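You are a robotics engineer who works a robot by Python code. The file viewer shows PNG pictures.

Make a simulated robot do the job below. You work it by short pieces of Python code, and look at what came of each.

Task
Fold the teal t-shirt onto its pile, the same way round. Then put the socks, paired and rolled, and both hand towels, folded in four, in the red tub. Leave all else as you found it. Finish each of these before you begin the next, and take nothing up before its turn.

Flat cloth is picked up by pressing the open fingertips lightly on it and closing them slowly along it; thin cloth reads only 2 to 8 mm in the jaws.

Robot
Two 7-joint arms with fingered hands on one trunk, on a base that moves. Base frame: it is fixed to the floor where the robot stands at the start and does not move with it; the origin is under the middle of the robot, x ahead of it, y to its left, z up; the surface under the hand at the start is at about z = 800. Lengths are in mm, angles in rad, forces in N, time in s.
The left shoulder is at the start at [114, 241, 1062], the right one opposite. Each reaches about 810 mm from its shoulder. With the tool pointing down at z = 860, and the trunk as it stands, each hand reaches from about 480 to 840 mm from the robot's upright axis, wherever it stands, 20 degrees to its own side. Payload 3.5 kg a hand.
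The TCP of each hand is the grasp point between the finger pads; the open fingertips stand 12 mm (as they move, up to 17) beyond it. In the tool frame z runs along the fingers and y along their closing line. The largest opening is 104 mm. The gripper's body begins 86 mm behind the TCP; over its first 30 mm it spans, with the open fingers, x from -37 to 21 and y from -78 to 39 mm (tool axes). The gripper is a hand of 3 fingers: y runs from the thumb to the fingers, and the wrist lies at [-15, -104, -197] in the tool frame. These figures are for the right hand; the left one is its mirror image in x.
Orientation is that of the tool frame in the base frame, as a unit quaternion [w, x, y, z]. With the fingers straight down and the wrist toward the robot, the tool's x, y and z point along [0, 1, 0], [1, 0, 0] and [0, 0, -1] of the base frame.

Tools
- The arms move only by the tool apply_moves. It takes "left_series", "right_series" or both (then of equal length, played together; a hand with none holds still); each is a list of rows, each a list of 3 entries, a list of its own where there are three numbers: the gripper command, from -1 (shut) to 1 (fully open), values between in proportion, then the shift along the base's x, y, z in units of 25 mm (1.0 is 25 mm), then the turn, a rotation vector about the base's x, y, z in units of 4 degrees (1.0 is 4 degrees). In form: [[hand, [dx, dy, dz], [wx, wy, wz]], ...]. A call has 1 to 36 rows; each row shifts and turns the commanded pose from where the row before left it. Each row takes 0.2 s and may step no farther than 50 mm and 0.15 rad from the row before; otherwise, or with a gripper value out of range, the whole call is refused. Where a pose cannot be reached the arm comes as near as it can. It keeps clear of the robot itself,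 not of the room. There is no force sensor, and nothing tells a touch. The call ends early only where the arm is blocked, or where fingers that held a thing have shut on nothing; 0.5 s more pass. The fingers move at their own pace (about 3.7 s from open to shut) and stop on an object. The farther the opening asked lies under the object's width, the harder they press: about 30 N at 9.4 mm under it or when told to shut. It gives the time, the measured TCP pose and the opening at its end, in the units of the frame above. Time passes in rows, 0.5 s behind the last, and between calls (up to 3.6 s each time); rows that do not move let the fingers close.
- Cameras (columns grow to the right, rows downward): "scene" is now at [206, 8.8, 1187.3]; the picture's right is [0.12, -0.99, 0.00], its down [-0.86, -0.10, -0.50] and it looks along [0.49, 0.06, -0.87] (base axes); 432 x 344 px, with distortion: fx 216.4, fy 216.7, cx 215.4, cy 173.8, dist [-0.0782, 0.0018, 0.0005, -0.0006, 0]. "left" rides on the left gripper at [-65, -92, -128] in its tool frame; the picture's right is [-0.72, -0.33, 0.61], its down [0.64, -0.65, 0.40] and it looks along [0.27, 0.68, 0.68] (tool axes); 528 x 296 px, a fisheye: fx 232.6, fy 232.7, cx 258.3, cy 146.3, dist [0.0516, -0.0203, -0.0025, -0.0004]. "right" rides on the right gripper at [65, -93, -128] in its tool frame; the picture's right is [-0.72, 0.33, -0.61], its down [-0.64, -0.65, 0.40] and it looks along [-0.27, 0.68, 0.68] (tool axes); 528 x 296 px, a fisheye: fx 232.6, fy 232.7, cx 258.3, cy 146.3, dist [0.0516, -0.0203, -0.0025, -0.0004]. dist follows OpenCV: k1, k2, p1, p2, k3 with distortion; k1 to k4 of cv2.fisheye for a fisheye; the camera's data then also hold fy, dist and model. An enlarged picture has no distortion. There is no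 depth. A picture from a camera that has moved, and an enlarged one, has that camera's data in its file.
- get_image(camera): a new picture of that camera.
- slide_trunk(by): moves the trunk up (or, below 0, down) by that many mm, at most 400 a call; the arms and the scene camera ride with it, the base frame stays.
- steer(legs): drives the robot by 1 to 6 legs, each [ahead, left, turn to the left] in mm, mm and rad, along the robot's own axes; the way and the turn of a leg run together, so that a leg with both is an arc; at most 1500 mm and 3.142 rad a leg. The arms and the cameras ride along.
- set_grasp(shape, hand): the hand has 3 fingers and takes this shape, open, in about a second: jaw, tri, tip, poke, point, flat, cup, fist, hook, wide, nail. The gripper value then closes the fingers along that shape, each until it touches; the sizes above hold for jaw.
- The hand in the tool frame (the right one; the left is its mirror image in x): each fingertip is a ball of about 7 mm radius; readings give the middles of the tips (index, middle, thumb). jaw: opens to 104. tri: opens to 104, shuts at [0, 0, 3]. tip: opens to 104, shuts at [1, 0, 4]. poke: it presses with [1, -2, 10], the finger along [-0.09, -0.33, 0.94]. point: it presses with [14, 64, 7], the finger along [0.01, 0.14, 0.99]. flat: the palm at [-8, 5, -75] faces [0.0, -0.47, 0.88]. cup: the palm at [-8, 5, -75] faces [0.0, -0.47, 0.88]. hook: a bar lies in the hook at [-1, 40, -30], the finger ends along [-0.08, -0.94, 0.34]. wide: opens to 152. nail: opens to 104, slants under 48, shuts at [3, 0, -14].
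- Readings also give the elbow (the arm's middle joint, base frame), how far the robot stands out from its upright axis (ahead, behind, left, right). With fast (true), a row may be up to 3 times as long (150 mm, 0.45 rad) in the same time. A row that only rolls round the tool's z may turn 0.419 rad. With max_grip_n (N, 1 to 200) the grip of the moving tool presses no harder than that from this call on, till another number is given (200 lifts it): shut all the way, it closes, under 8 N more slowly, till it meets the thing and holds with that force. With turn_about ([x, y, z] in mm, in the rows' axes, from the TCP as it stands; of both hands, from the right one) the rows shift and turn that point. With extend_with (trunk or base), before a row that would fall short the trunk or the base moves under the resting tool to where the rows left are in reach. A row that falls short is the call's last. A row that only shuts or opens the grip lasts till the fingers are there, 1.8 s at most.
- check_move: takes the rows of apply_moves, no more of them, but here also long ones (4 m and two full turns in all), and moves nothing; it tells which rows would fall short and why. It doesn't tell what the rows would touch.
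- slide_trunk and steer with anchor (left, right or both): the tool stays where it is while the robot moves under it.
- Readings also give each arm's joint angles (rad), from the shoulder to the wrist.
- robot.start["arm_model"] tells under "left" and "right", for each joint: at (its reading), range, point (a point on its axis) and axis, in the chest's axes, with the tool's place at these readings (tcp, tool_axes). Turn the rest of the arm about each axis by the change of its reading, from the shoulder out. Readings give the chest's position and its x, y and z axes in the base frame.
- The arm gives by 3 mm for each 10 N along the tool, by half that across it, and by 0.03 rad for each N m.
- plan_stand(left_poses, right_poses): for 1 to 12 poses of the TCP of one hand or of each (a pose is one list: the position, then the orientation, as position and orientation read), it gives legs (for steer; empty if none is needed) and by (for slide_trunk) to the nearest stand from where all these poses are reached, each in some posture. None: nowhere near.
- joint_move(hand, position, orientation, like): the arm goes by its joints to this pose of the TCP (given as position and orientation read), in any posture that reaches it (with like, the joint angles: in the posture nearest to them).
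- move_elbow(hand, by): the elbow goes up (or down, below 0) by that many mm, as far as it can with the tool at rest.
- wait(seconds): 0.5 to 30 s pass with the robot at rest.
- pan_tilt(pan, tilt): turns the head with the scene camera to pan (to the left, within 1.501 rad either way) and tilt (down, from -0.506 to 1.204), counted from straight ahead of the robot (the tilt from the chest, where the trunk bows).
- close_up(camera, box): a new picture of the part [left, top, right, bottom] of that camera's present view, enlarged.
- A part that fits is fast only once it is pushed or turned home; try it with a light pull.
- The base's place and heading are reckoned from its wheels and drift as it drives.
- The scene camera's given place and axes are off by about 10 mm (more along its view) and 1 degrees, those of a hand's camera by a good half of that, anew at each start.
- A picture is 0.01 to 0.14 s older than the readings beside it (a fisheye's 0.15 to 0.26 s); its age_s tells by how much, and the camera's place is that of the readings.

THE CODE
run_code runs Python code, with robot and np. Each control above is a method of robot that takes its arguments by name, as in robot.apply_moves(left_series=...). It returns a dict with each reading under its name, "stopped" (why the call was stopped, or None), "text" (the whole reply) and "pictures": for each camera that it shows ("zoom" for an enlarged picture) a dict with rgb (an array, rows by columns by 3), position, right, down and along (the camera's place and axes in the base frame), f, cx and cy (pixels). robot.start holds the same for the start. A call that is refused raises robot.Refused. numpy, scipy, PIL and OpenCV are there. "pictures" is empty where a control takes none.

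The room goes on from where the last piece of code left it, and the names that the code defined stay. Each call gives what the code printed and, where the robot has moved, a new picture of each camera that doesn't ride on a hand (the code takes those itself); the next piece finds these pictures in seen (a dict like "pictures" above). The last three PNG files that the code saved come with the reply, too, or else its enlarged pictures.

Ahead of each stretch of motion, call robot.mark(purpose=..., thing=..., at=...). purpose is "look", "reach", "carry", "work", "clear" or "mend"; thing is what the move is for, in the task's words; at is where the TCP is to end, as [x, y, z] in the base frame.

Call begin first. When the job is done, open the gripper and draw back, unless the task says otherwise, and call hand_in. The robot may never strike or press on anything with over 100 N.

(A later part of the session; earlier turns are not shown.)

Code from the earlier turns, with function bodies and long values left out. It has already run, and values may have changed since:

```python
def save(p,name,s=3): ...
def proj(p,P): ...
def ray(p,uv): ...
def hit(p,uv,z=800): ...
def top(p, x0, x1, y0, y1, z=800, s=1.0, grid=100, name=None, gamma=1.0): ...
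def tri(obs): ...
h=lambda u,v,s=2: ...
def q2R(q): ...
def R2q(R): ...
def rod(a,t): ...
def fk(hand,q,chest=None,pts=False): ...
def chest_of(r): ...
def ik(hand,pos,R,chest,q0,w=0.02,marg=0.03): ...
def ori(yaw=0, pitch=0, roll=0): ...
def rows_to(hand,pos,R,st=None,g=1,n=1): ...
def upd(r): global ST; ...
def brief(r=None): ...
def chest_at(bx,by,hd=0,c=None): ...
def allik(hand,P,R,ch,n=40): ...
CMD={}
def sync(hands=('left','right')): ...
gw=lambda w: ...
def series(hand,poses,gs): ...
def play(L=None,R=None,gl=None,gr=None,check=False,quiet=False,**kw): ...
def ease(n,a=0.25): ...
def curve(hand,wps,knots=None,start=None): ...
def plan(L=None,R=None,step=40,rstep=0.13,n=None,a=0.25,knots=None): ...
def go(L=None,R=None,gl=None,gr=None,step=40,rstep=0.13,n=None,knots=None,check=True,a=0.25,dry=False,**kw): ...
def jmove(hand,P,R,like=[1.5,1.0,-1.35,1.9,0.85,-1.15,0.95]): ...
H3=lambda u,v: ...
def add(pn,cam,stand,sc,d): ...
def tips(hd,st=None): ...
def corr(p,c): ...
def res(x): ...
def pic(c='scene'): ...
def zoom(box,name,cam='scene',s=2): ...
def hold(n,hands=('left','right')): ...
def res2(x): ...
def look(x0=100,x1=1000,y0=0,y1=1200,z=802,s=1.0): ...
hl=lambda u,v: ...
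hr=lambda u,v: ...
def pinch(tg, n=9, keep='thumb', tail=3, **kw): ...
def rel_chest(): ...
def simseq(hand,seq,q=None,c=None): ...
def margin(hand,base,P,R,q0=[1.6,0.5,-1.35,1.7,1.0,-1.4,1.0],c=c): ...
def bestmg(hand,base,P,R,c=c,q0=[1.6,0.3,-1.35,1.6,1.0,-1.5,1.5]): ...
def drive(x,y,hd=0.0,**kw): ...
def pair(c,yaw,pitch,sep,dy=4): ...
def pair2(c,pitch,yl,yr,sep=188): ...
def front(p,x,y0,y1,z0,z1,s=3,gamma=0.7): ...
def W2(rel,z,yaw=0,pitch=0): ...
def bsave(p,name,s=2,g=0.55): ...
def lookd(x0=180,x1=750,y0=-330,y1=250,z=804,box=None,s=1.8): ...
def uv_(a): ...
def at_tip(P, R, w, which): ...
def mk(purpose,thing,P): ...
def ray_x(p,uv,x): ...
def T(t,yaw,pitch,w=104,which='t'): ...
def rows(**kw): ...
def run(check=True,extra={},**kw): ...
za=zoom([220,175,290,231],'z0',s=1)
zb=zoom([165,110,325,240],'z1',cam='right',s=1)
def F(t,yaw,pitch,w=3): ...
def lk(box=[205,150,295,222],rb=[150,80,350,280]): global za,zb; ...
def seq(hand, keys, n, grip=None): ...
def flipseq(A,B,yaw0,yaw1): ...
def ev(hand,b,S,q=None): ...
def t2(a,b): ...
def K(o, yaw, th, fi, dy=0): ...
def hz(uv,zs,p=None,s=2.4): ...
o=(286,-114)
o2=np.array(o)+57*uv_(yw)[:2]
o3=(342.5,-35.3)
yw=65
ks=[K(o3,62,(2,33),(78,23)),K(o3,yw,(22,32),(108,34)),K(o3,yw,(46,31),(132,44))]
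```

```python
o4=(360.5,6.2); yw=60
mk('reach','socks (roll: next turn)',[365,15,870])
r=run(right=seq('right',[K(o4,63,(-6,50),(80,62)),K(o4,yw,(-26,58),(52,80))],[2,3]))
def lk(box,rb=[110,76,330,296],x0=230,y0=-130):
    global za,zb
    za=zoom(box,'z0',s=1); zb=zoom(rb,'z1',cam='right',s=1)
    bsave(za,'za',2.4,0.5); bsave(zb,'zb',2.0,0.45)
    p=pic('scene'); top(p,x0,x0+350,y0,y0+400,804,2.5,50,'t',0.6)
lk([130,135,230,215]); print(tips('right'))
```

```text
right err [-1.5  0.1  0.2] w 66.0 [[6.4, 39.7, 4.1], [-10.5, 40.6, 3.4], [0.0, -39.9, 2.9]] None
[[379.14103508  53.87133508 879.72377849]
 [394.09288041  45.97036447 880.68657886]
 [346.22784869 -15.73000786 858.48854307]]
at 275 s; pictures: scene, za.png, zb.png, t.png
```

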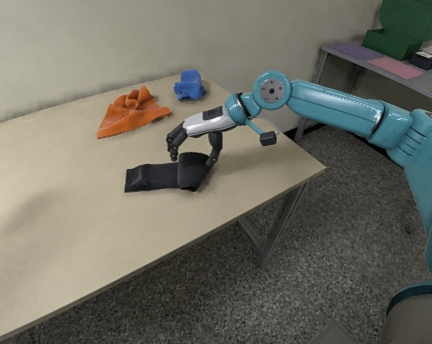

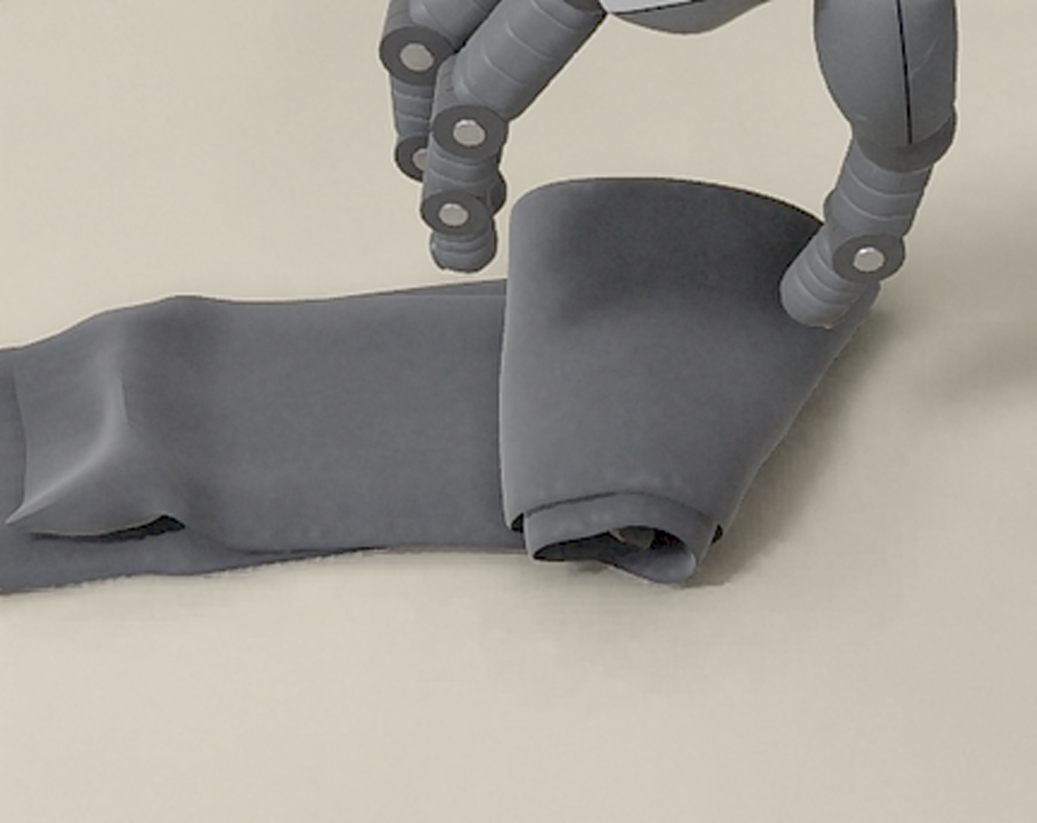

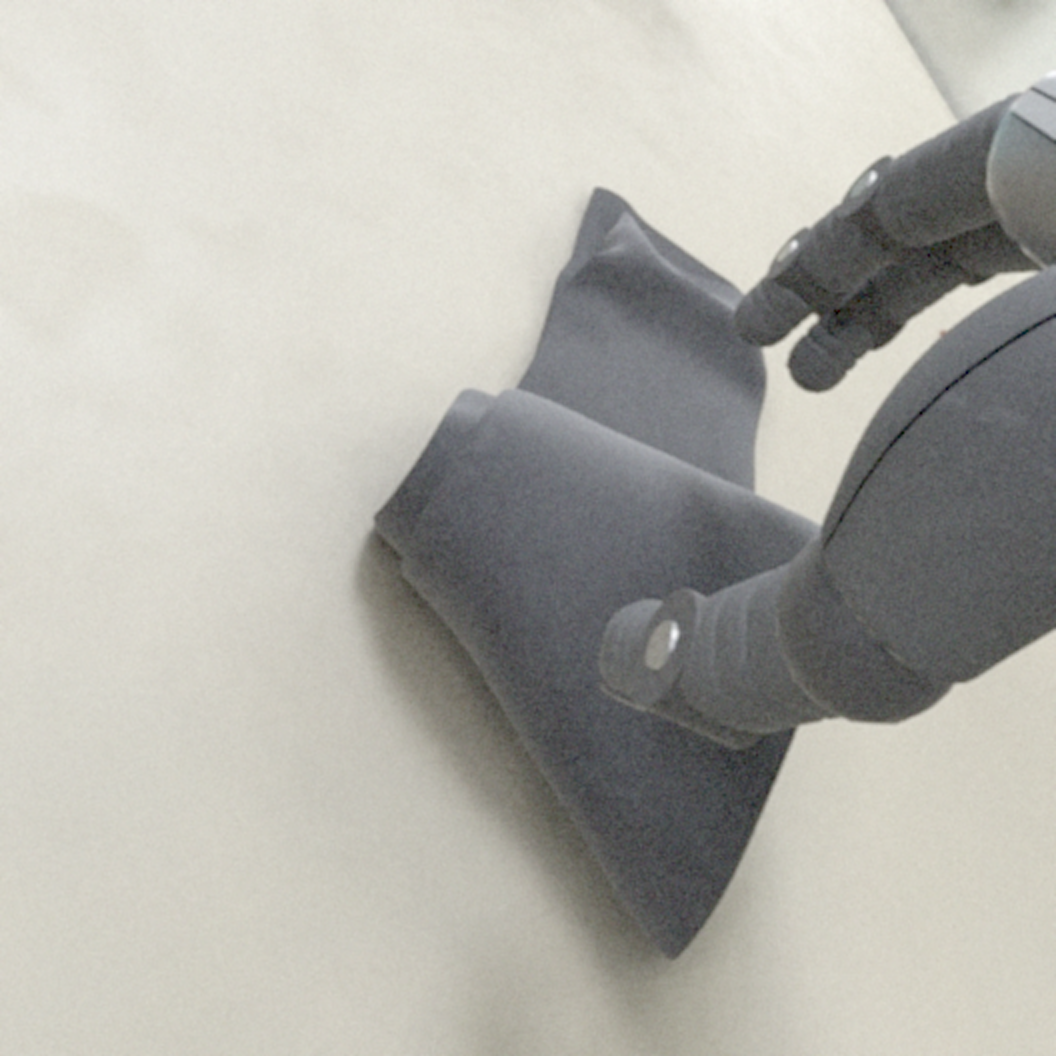

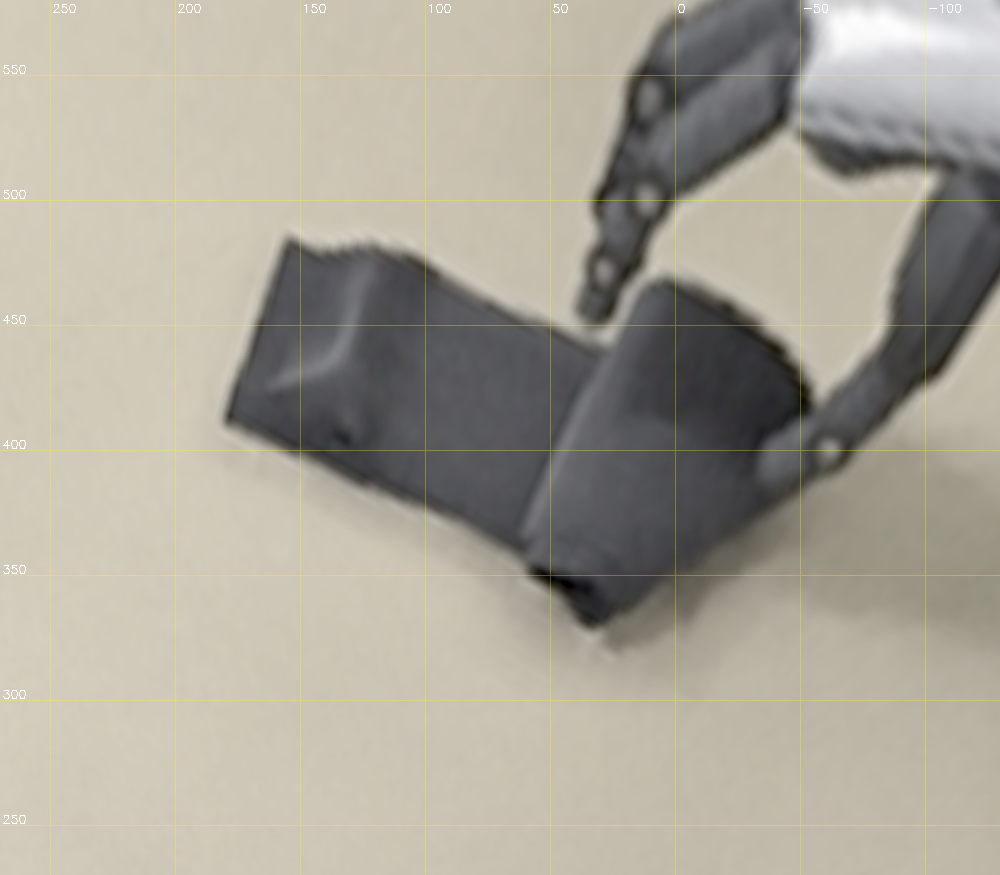

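```python
t2((510,520),(510,392)); t2((532,555),(468,392)); t2((697,575),(376,520)); t2((722,533),(405,570)); t2((880,285),(675,957)); t2((8,522),(625,213))
def edge3(pa,sa,ptsA,pb,sb,ptsB):
    # match silhouette polylines by epipolar nearest approach
    out=[]
    B=np.concatenate([np.linspace(a,b,25) for a,b in zip(np.array(ptsB[:-1],float),np.array(ptsB[1:],float))])
    for a in ptsA:
        best=min(((tri([(pa,(a[0]/sa,a[1]/sa)),(pb,(b[0]/sb,b[1]/sb))])) for b in B),key=lambda o:o[1][0])
        print(a,best[0],best[1][0])
edge3(za,2.4,[(500,440),(502,350),(507,280)],zb,2,[(510,392),(600,425),(700,468),(815,520)])
edge3(za,2.4,[(755,475),(800,400),(840,345)],zb,2,[(405,570),(460,640),(540,765),(610,875),(675,957)])
hz((515,205),(835,845,855)); hz((650,180),(835,845,855))
```

```text
(510, 520) (510, 392) [351.6  63.4 821. ] [1.9 1.9]
(532, 555) (468, 392) [342.1  62.7 818. ] [2. 2.]
(697, 575) (376, 520) [323.3  30.8 810.9] [2.4 2.4]
(722, 533) (405, 570) [329.5  20.4 812.3] [1.6 1.6]
(880, 285) (675, 957) [377.5 -51.8 817.6] [1.7 1.7]
(8, 522) (625, 213) [414.7 162.9 813.3] [0.5 0.5]
(500, 440) [367.   57.1 827.5] 0.1
(502, 350) [386.8  46.8 834.7] 0.1
(507, 280) [402.8  37.7 840.5] 0.2
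(755, 475) [330.8   9.3 823.4] 0.0
(800, 400) [347.7 -12.3 821.5] 0.0
(840, 345) [356.7 -28.7 823.8] 0.1
(515, 205) [[432.0, 23.0, 835.0], [421.0, 27.0, 845.0], [411.0, 30.0, 855.0]]
(650, 180) [[423.0, -11.0, 835.0], [413.0, -6.0, 845.0], [402.0, -2.0, 855.0]]
at 275 s; pictures: none, as the robot has not moved
```

```python
o=(354,-16); yw=62
mk('reach','socks (roll: next turn)',[362,0,825])
r=run(right=seq('right',[K(o,yw,(-16,26),(47,62)),K(o,yw,(-12,8.5),(46,42))],[3,3]))
mk('work','socks (roll: next turn)',[380,35,852])
r=run(right=seq('right',[K(o,yw,(8,9),(39,30)),K(o,yw,(9,9),(38,29))],[6,1]))
print(tips('right'))
def KC(o,yaw,c,pit,w):
    d=(w+15)/2; a=np.radians(pit)
    return K(o,yaw,(c[0]-d*np.cos(a),c[1]-d*np.sin(a)),(c[0]+d*np.cos(a),c[1]+d*np.sin(a)-1))
r=run(right=seq('right',[KC(o,yw,(28,36),5,19),KC(o,yw+1,(40,49),-28,18),KC(o,yw+3,(56,51),-56,18)],[4,5,5]))
print(tips('right'))
lk([130,135,230,215])
```

```text
right err [-1.3 -0.6  1.2] w 51.5 [[6.1, 32.7, 4.4], [-10.5, 33.8, 4.2], [0.1, -32.4, 3.3]] None
   right err [-1.5 -0.3  1. ] w 17.0 [[5.9, 14.1, 3.7], [-11.1, 14.5, 3.3], [0.2, -13.1, 1.8]] None
[[363.83509919  17.46983949 828.05703067]
 [378.87398966   9.53677082 828.52414405]
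 [357.86234315  -5.63761614 813.69347681]]
   right err [-1.2 -0.1  0.7] w 18.0 [[6.1, 16.5, 3.4], [-10.7, 17.0, 4.4], [0.3, -18.1, 2.5]] None
[[374.77182585  45.49786004 837.4276727 ]
 [389.76305656  37.89687124 836.4387485 ]
 [372.18062815  26.16651392 866.60291479]]
at 282 s; pictures: scene, za.png, zb.png, t.png
```

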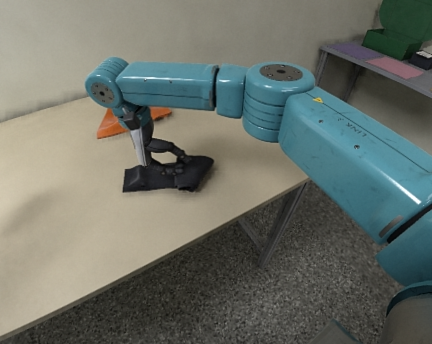

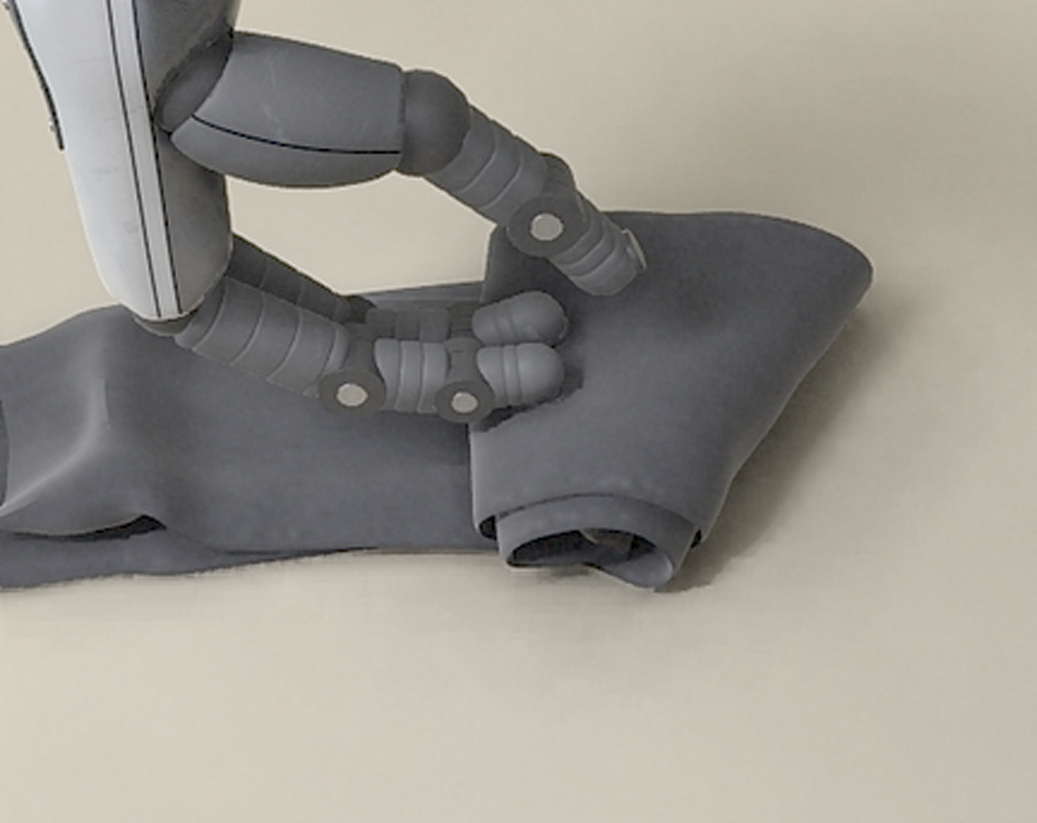

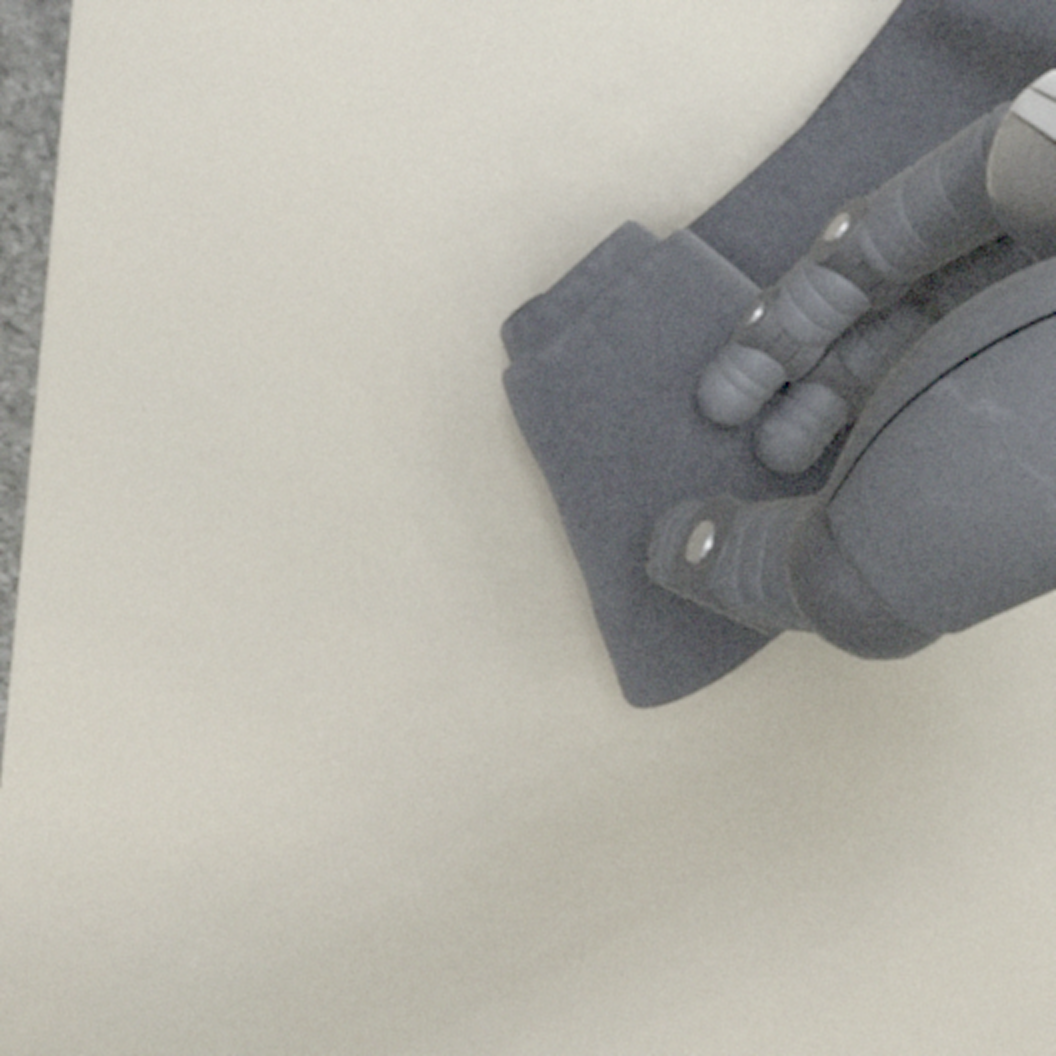

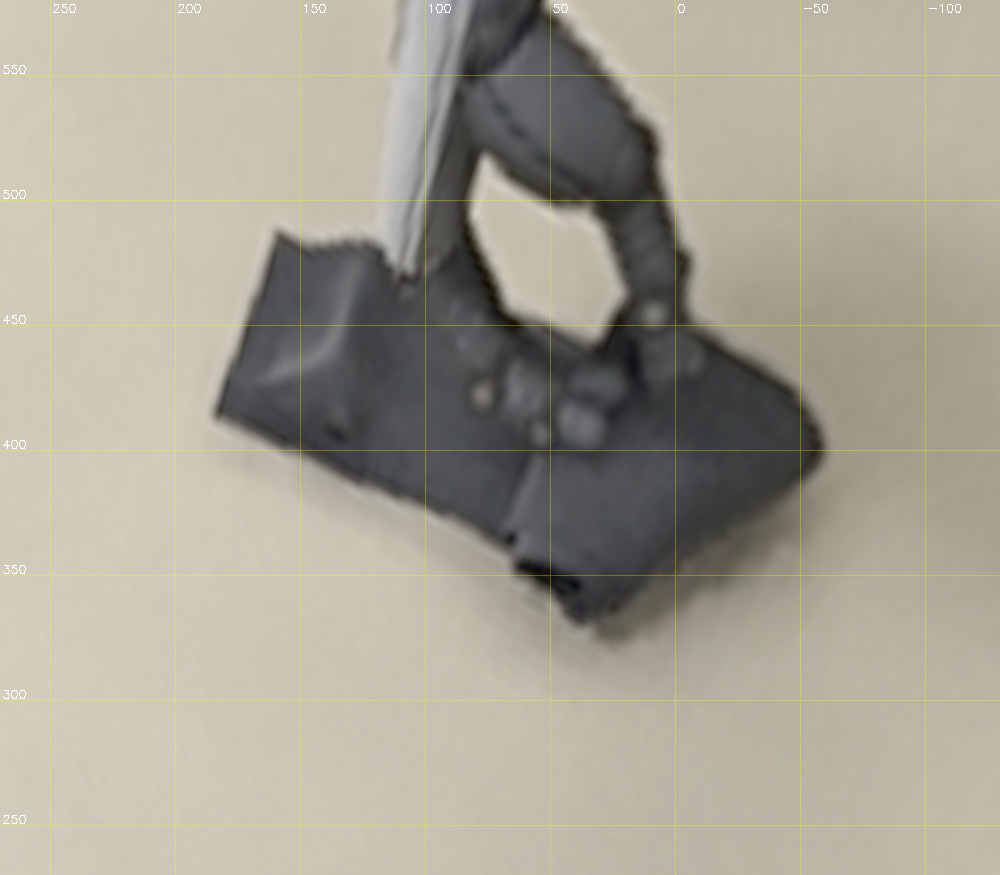

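```python
o=(355,-13); yw=58
mk('mend','socks (roll: grip the rear fold firmly)',[360,-4,818])
r=run(right=seq('right',[KC(o,63,(42,70),-30,26),KC(o,yw,(16,62),8,34),K(o,yw,(-13,30),(33,48)),K(o,yw,(-12,8.5),(33,24))],[3,5,2,3]))
print(tips('right'))
r=run(right=seq('right',[K(o,yw,(2,9),(24,21)),KC(o,yw,(12,17),26,0),KC(o,yw,(12,17),26,0)],[4,3,1]))
print(tips('right'))
mk('work','socks (roll: next turn)',[385,38,860])
r=run(right=seq('right',[KC(o,yw,(20,38),8,0),KC(o,yw+2,(40,56),-16,0),KC(o,yw+4,(68,60),-38,0)],[3,4,4]))
print(tips('right'))
lk([130,135,230,215])
```

```text
Traceback (most recent call last):
  File "code105", line 3, in <module>
    r=run(right=seq('right',[KC(o,63,(42,70),-30,26),KC(o,yw,(16,62),8,34),K(o,yw,(-13,30),(33,48)),K(o,yw,(-12,8.5),(33,24))],[3,5,2,3]))
  File "code85", line 17, in run
    r=robot.apply_moves(**ser,**extra); upd(r)
Refused: row 1 steps farther than a row can; nothing moved
at 282 s; pictures: scene
```

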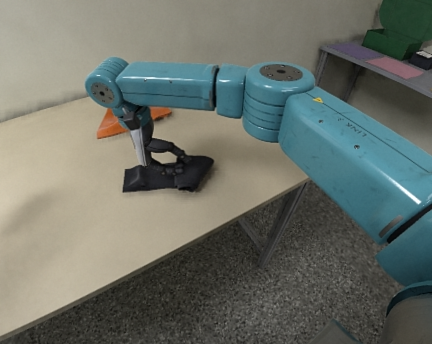

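```python
_seq0=seq
def seq(hand,keys,n,maxs=46,maxr=0.145):
    n=[n]*len(keys) if np.isscalar(n) else list(n)
    for it in range(60):
        poses,gr=_seq0(hand,keys,n)
        prev=[CMD[hand]]+poses[:-1]; k=np.cumsum(n)
        bad=[i for i,((P0,R0),(P,R)) in enumerate(zip(prev,poses)) if np.linalg.norm(P-P0)>maxs or (R*R0.inv()).magnitude()>maxr]
        if not bad: return poses,gr
        for j in set(int(np.searchsorted(k,i+1)) for i in bad): n[j]+=1
    raise RuntimeError('seq')
r=run(right=seq('right',[KC(o,63,(42,70),-30,26),KC(o,yw,(16,62),8,34),K(o,yw,(-13,30),(33,48)),K(o,yw,(-12,8.5),(33,24))],[3,5,2,3]))
print(tips('right'))
r=run(right=seq('right',[K(o,yw,(2,9),(24,21)),KC(o,yw,(12,17),26,0),KC(o,yw,(12,17),26,0)],[4,3,1]))
print(tips('right'))
mk('work','socks (roll: next turn)',[385,38,860])
r=run(right=seq('right',[KC(o,yw,(20,38),8,0),KC(o,yw+2,(40,56),-16,0),KC(o,yw+4,(68,60),-38,0)],[3,4,4]))
print(tips('right'))
lk([130,135,230,215])
```

```text
right err [-1.  -0.1  2. ] w 31.8 [[5.8, 23.6, 3.2], [-10.6, 22.9, 3.9], [-0.3, -23.7, 2.5]] None
[[366.37366289  17.56451874 826.67310832]
 [380.02810704   8.46470922 825.8426737 ]
 [347.7996684  -23.44721504 810.92399973]]
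   right err [-0.8 -0.5  1.1] w 9.8 [[12.5, 8.1, 1.5], [-11.0, 11.8, 2.8], [1.7, -8.3, 0.2]] None
[[ 3.53919471e+02  9.66961952e+00  8.23356878e+02]
 [ 3.75901567e+02  4.95443987e-01  8.23858825e+02]
 [ 3.54948949e+02 -9.05617856e+00  8.17392428e+02]]
   right err [-0.6  0.7 -0.8] w 2.5 [[4.8, 6.7, 2.7], [-10.7, 6.6, 2.5], [-0.5, -10.2, 2.1]] None
[[385.06575895  55.54046784 854.63909495]
 [398.74677002  48.25439453 854.84663246]
 [383.64102388  41.65283773 865.55531499]]
at 291 s; pictures: scene, za.png, zb.png, t.png
```

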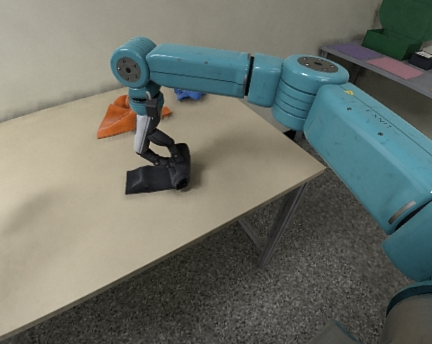

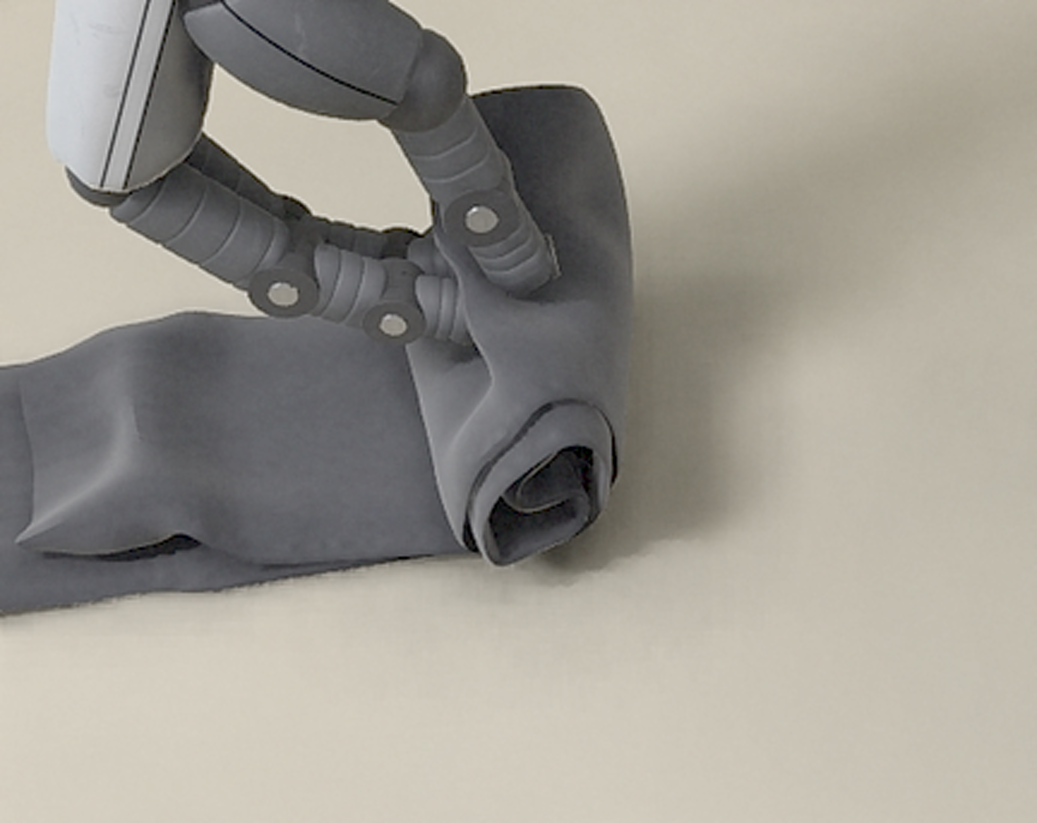

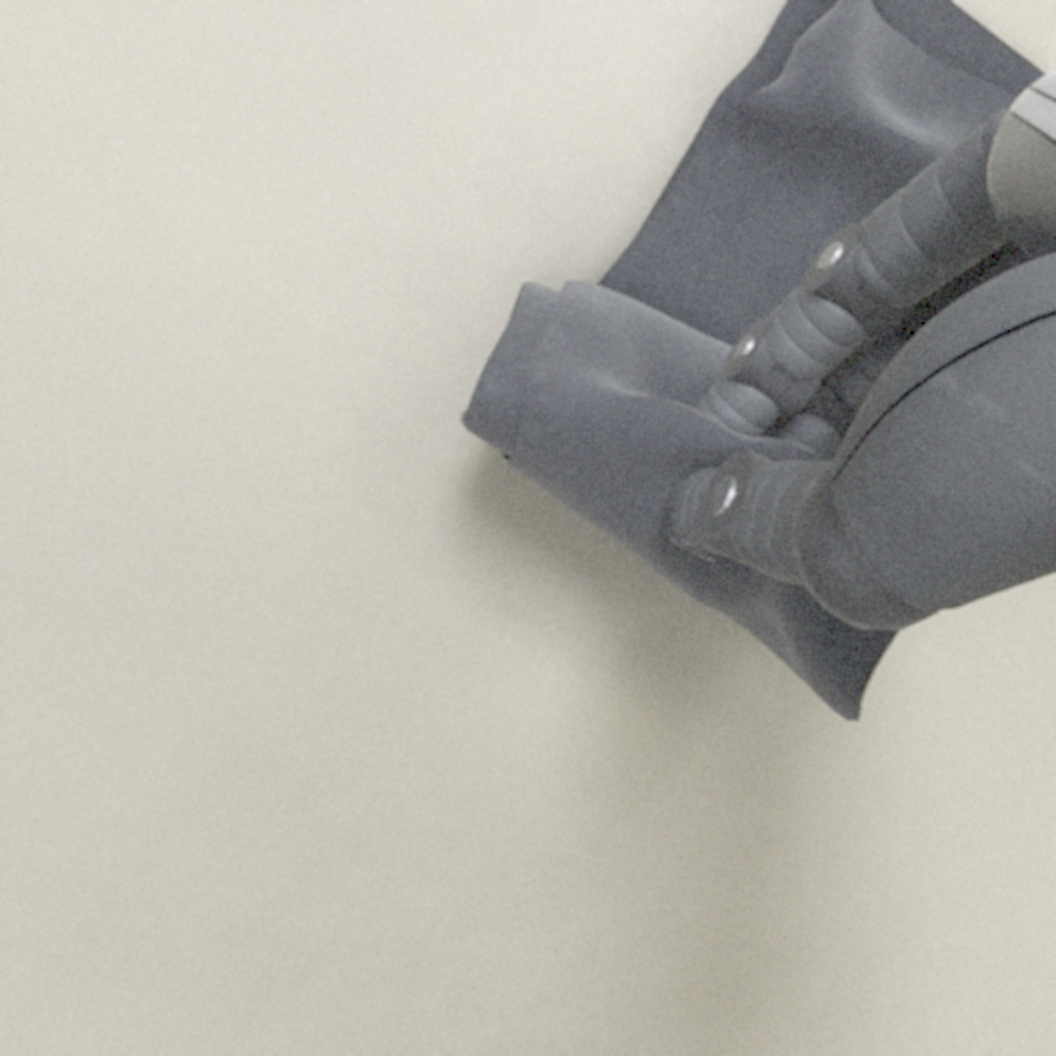

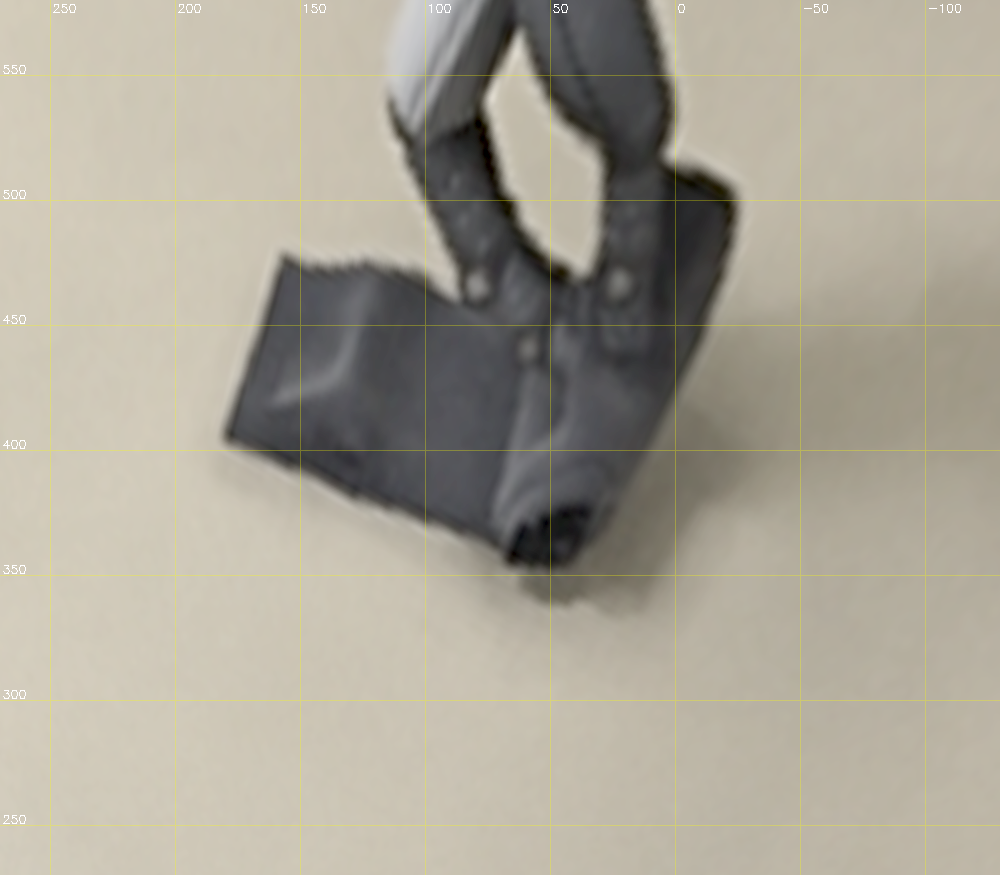

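```python
o5=(391,46); yw=66
mk('work','socks (roll: next turn)',[408,84,838])
r=run(right=seq('right',[KC(o5,64,(12,54),-50,0),KC(o5,yw,(28,46),-56,0),KC(o5,yw+2,(44,36),-57,0)],[2,3,3]))
print(tips('right')); brief()
lk([120,135,220,215])
```

```text
right err [-0.7 -0.2 -0.4] w 2.5 [[4.8, 6.7, 2.7], [-10.7, 6.6, 2.5], [-0.3, -9.6, 3.5]] None
[[403.97044672  92.47194926 829.30480876]
 [418.38072395  86.76208842 829.50827686]
 [405.11491691  81.73067103 842.55830377]]
t 292.9 stopped None base [-184.1, 213.1, 0.003] chest [-90.8, 212.7, 1068.0] trunk [-161.0, 593.0]
  left [453.8, 503.2, 929.7] [-0.002, 0.952, 0.307, -0.001] w 50.5 q [1.768, 0.864, -1.22, 1.26, 1.782, -1.297, -0.583] elb [144.0, 666.0, 1057.0]
  right [407.9, 89.4, 836.4] [-0.091, 0.168, 0.862, -0.469] w 2.5 q [1.801, -0.124, -1.655, 0.525, 1.44, -1.801, -0.55] elb [225.0, 39.0, 1049.0]
at 293 s; pictures: scene, za.png, zb.png, t.png
```

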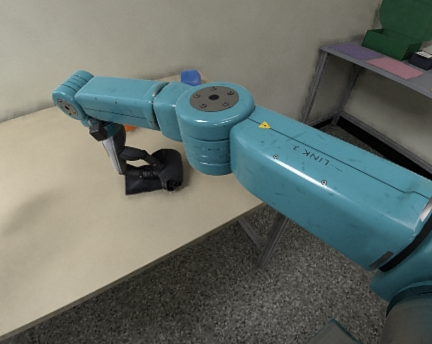

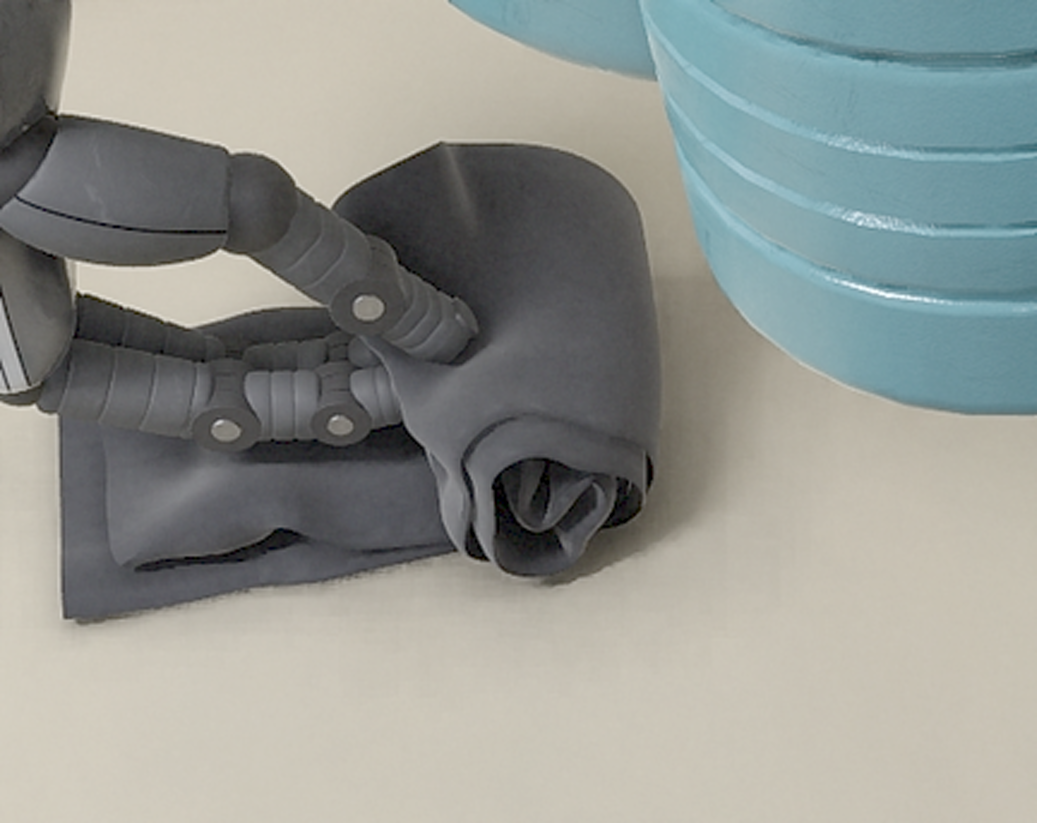

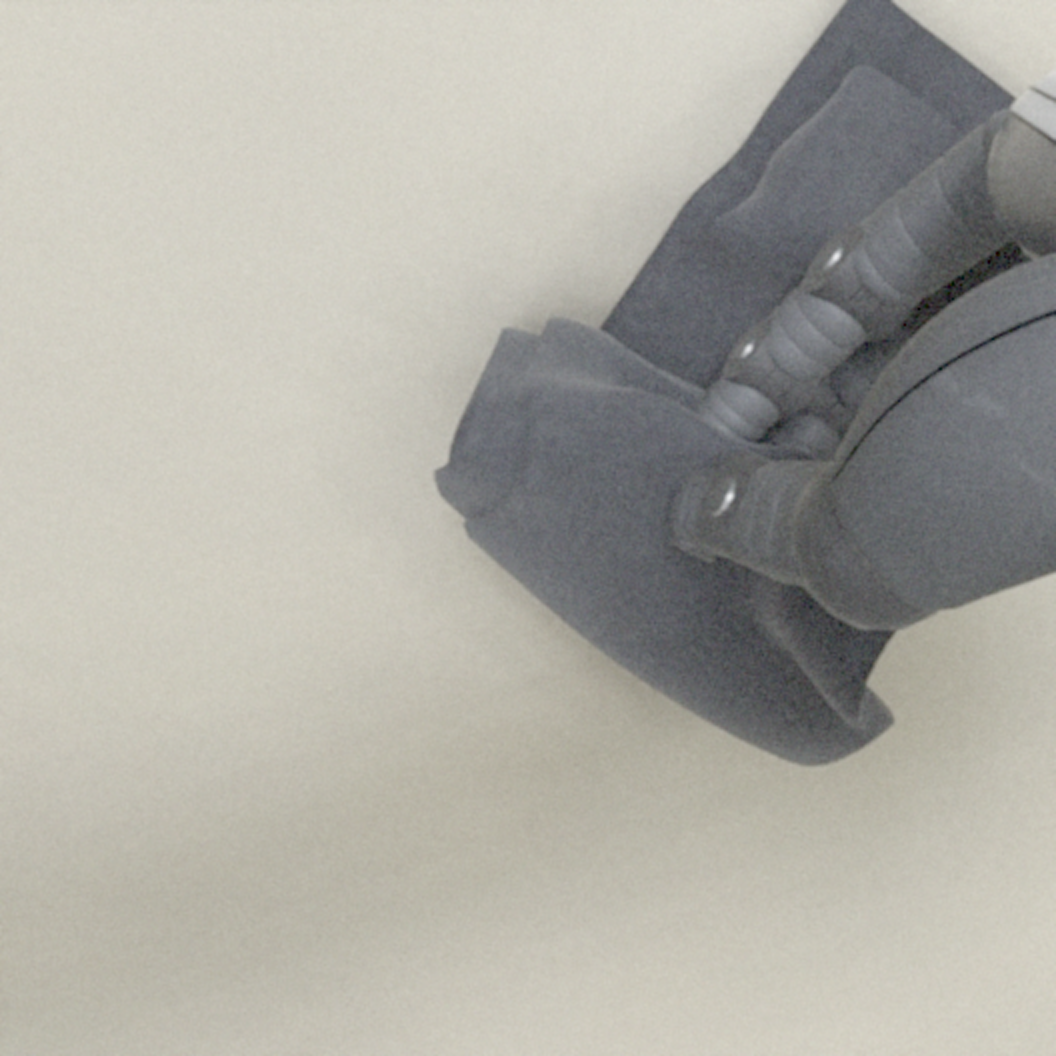

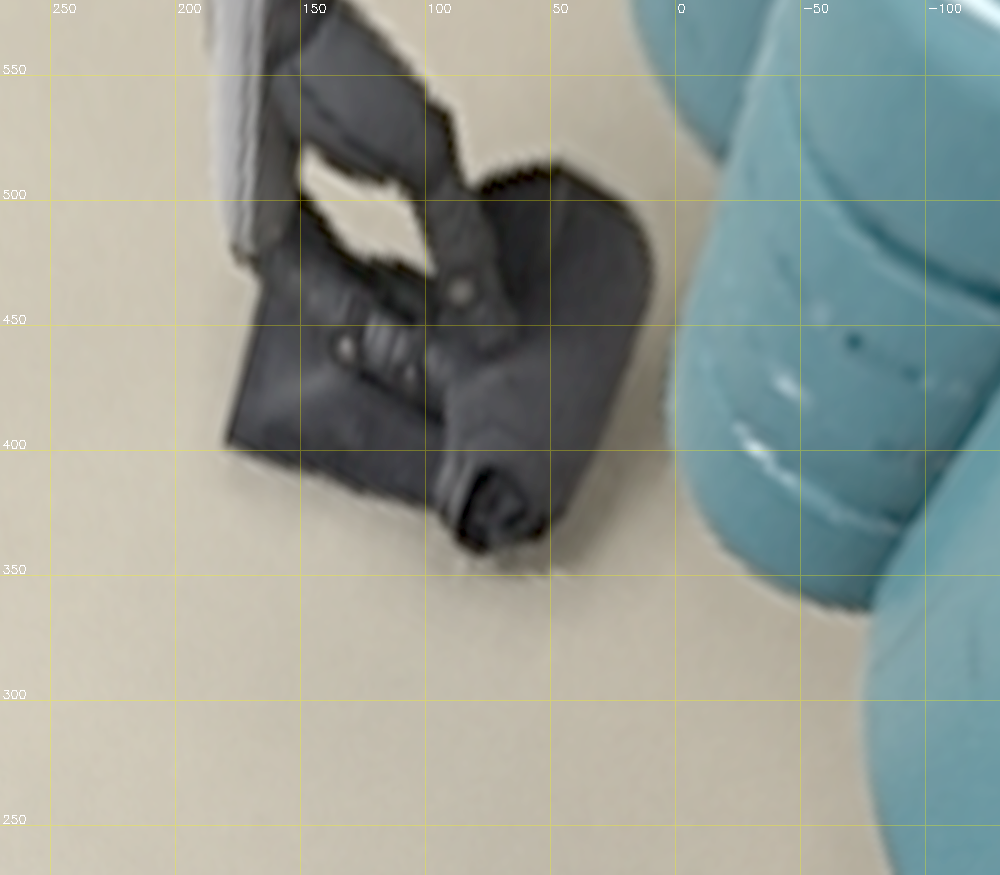

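```python
mk('work','socks (roll: next turn)',[412,100,829])
r=run(right=seq('right',[KC(o5,69,(57,30),-49,0)],[3]))
a=tips('right'); fx=(a[0]+a[1])/2; print(fx)
u=uv_(70)
mk('clear','socks',[420,120,880])
r=run(right=seq('right',[(fx+u*2,70,-44,16,'f'),(fx+u*18+[0,0,6],70,-36,26,'f'),(fx+u*34+[0,0,34],70,-20,36,'f'),(fx+u*20+[0,0,58],70,0,44,'f')],[3,2,3,3]))
lk([120,135,220,215]); print(tips('right'))
```

```text
right err [-0.8  0.4 -0.5] w 2.5 [[4.8, 6.7, 2.7], [-10.7, 6.6, 2.5], [-0.3, -9.6, 3.5]] None
[415.29180142 103.48804544 823.96408799]
   right err [-0.4  0.8 -0.5] w 43.5 [[5.7, 29.4, 3.7], [-10.7, 28.9, 4.4], [0.1, -29.7, 3.5]] None
[[416.40467715 125.36817604 881.31928949]
 [431.66531652 119.33551223 880.67132871]
 [401.6436536   67.870139   881.86510988]]
at 297 s; pictures: scene, za.png, zb.png, t.png
```

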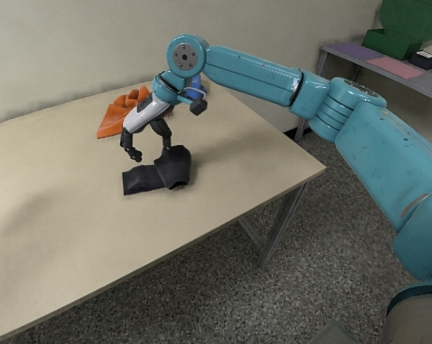

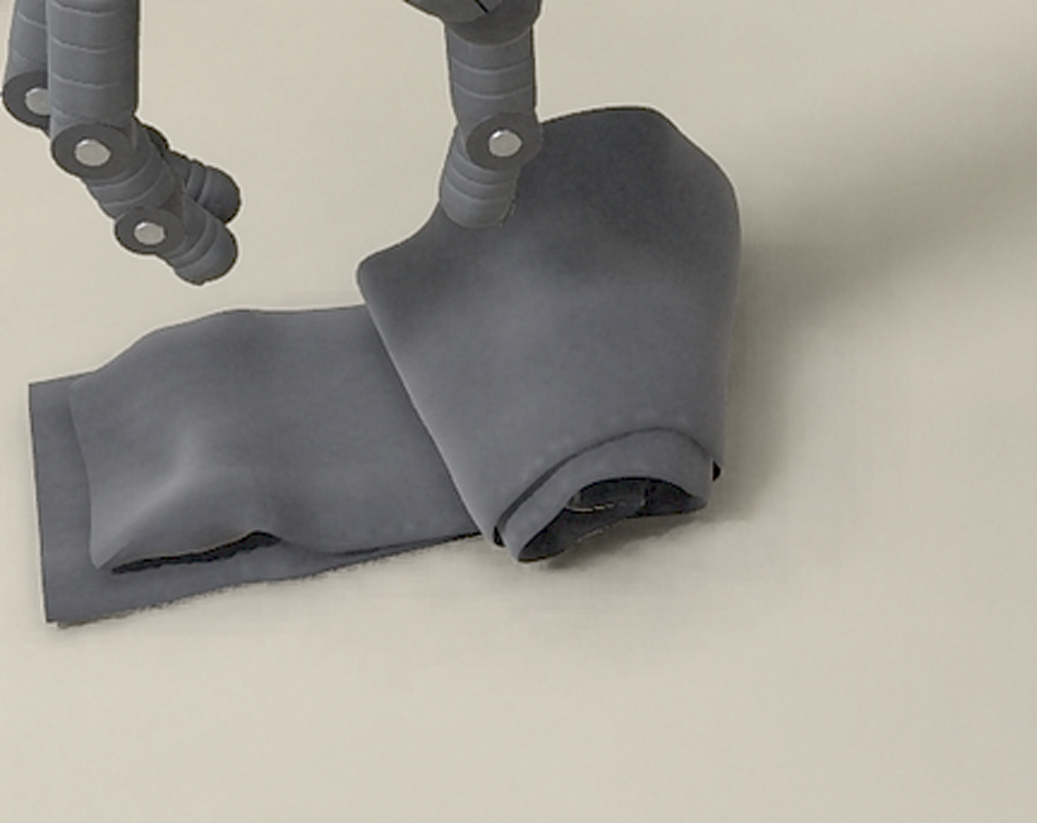

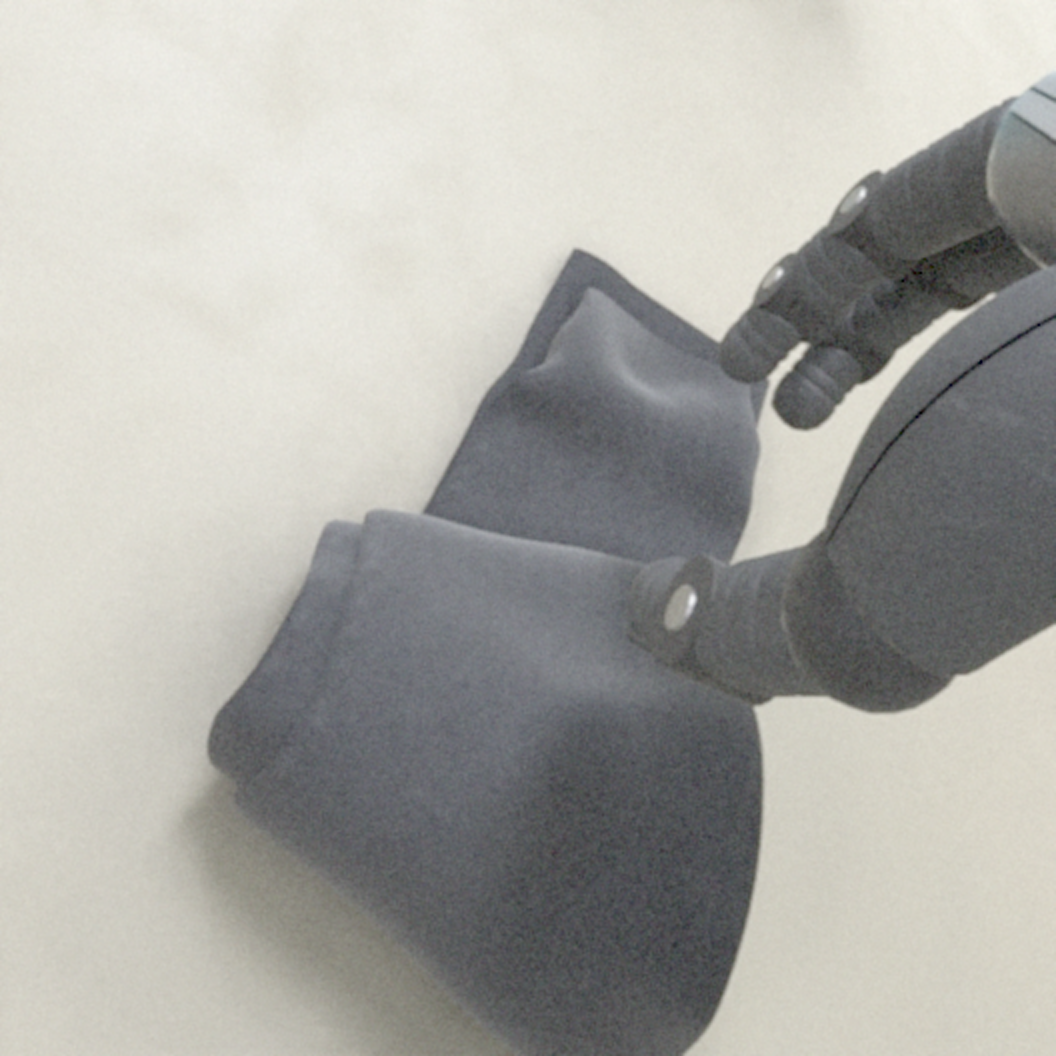

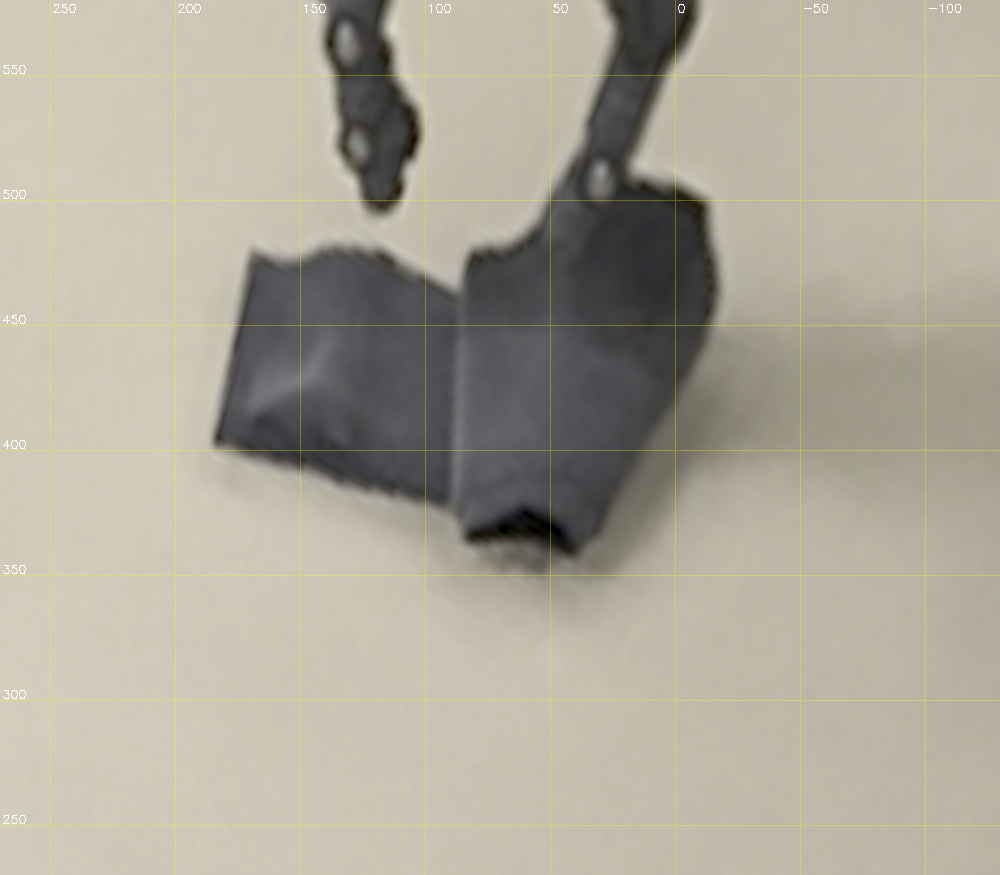

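```python
t2((497,540),(372,512)); t2((520,560),(330,522)); t2((712,505),(210,748)); t2((720,472),(240,795)); t2((48,622),(578,250)); 
edge3(za,2.4,[(450,460),(410,385),(375,315)],zb,2,[(372,512),(470,528),(560,545),(640,562)])
edge3(za,2.4,[(727,400),(735,320),(740,250)],zb,2,[(240,795),(330,870),(420,955),(515,1050)])
hz((362,265),(815,825,835)); hz((655,108),(845,855,865)); hz((32,385),(803,))
def flip2(o,yw,c=68):
    return [T(*K(o,yw,(-12,8.5),(33,24))[:4]),T(*KC(o,yw,(40,56),-16,2)[:4]),T(*KC(o,yw+4,(112,36),-57,2)[:4]),T(*KC(o,yw+4,(125,30),-49,2)[:4])]
S=flip2((403,25),74)+flip2((420,85),78)
for b in [(-184,213,0),(-140,300,0),(-120,350,0),(-100,400,0),(-140,420,0)]:
    es,ms=ev('right',b,S); print(b,np.round(es).astype(int).tolist(),ms)
```

```text
(497, 540) (372, 512) [364.9  90.5 814.5] [3.2 3.2]
(520, 560) (330, 522) [358.2  87.5 811.9] [2.6 2.6]
(712, 505) (210, 748) [350.7  42.4 811.4] [3.2 3.2]
(720, 472) (240, 795) [358.5  36.  811.7] [2.7 2.7]
(48, 622) (578, 250) [402.6 186.2 805.3] [2.8 2.8]
(450, 460) [379.6  90.9 826.9] 0.0
(410, 385) [401.7  91.1 832. ] 0.1
(375, 315) [423.   90.9 836.8] 0.2
(727, 400) [486.2 -20.9 685.6] 0.3
(735, 320) [446.5  -9.1 763.5] 1.6
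(740, 250) [ 4.188e+02 -6.000e-01  8.181e+02] 2.2
(362, 265) [[465.0, 84.0, 815.0], [454.0, 85.0, 825.0], [443.0, 87.0, 835.0]]
(655, 108) [[450.0, 4.0, 845.0], [439.0, 8.0, 855.0], [427.0, 12.0, 865.0]]
(32, 385) [[478.0, 169.0, 803.0]]
(-184, 213, 0) [0, 0, 11, 4, 63, 0, 34, 26] [0.88, 0.58, 0.03, 0.05, 0.03, 0.52, 0.03, 0.03]
(-140, 300, 0) [0, 0, 0, 0, 0, 0, 0, 0] [0.67, 0.54, 0.15, 0.24, 0.87, 0.47, 0.14, 0.21]
(-120, 350, 0) [0, 0, 0, 0, 0, 0, 0, 0] [0.53, 0.54, 0.14, 0.22, 0.72, 0.49, 0.11, 0.19]
(-100, 400, 0) [0, 0, 0, 0, 0, 0, 0, 0] [0.4, 0.54, 0.13, 0.22, 0.54, 0.53, 0.13, 0.21]
(-140, 420, 0) [0, 0, 0, 0, 0, 0, 0, 0] [0.55, 0.45, 0.12, 0.19, 0.62, 0.37, 0.06, 0.13]
at 297 s; pictures: none, as the robot has not moved
```

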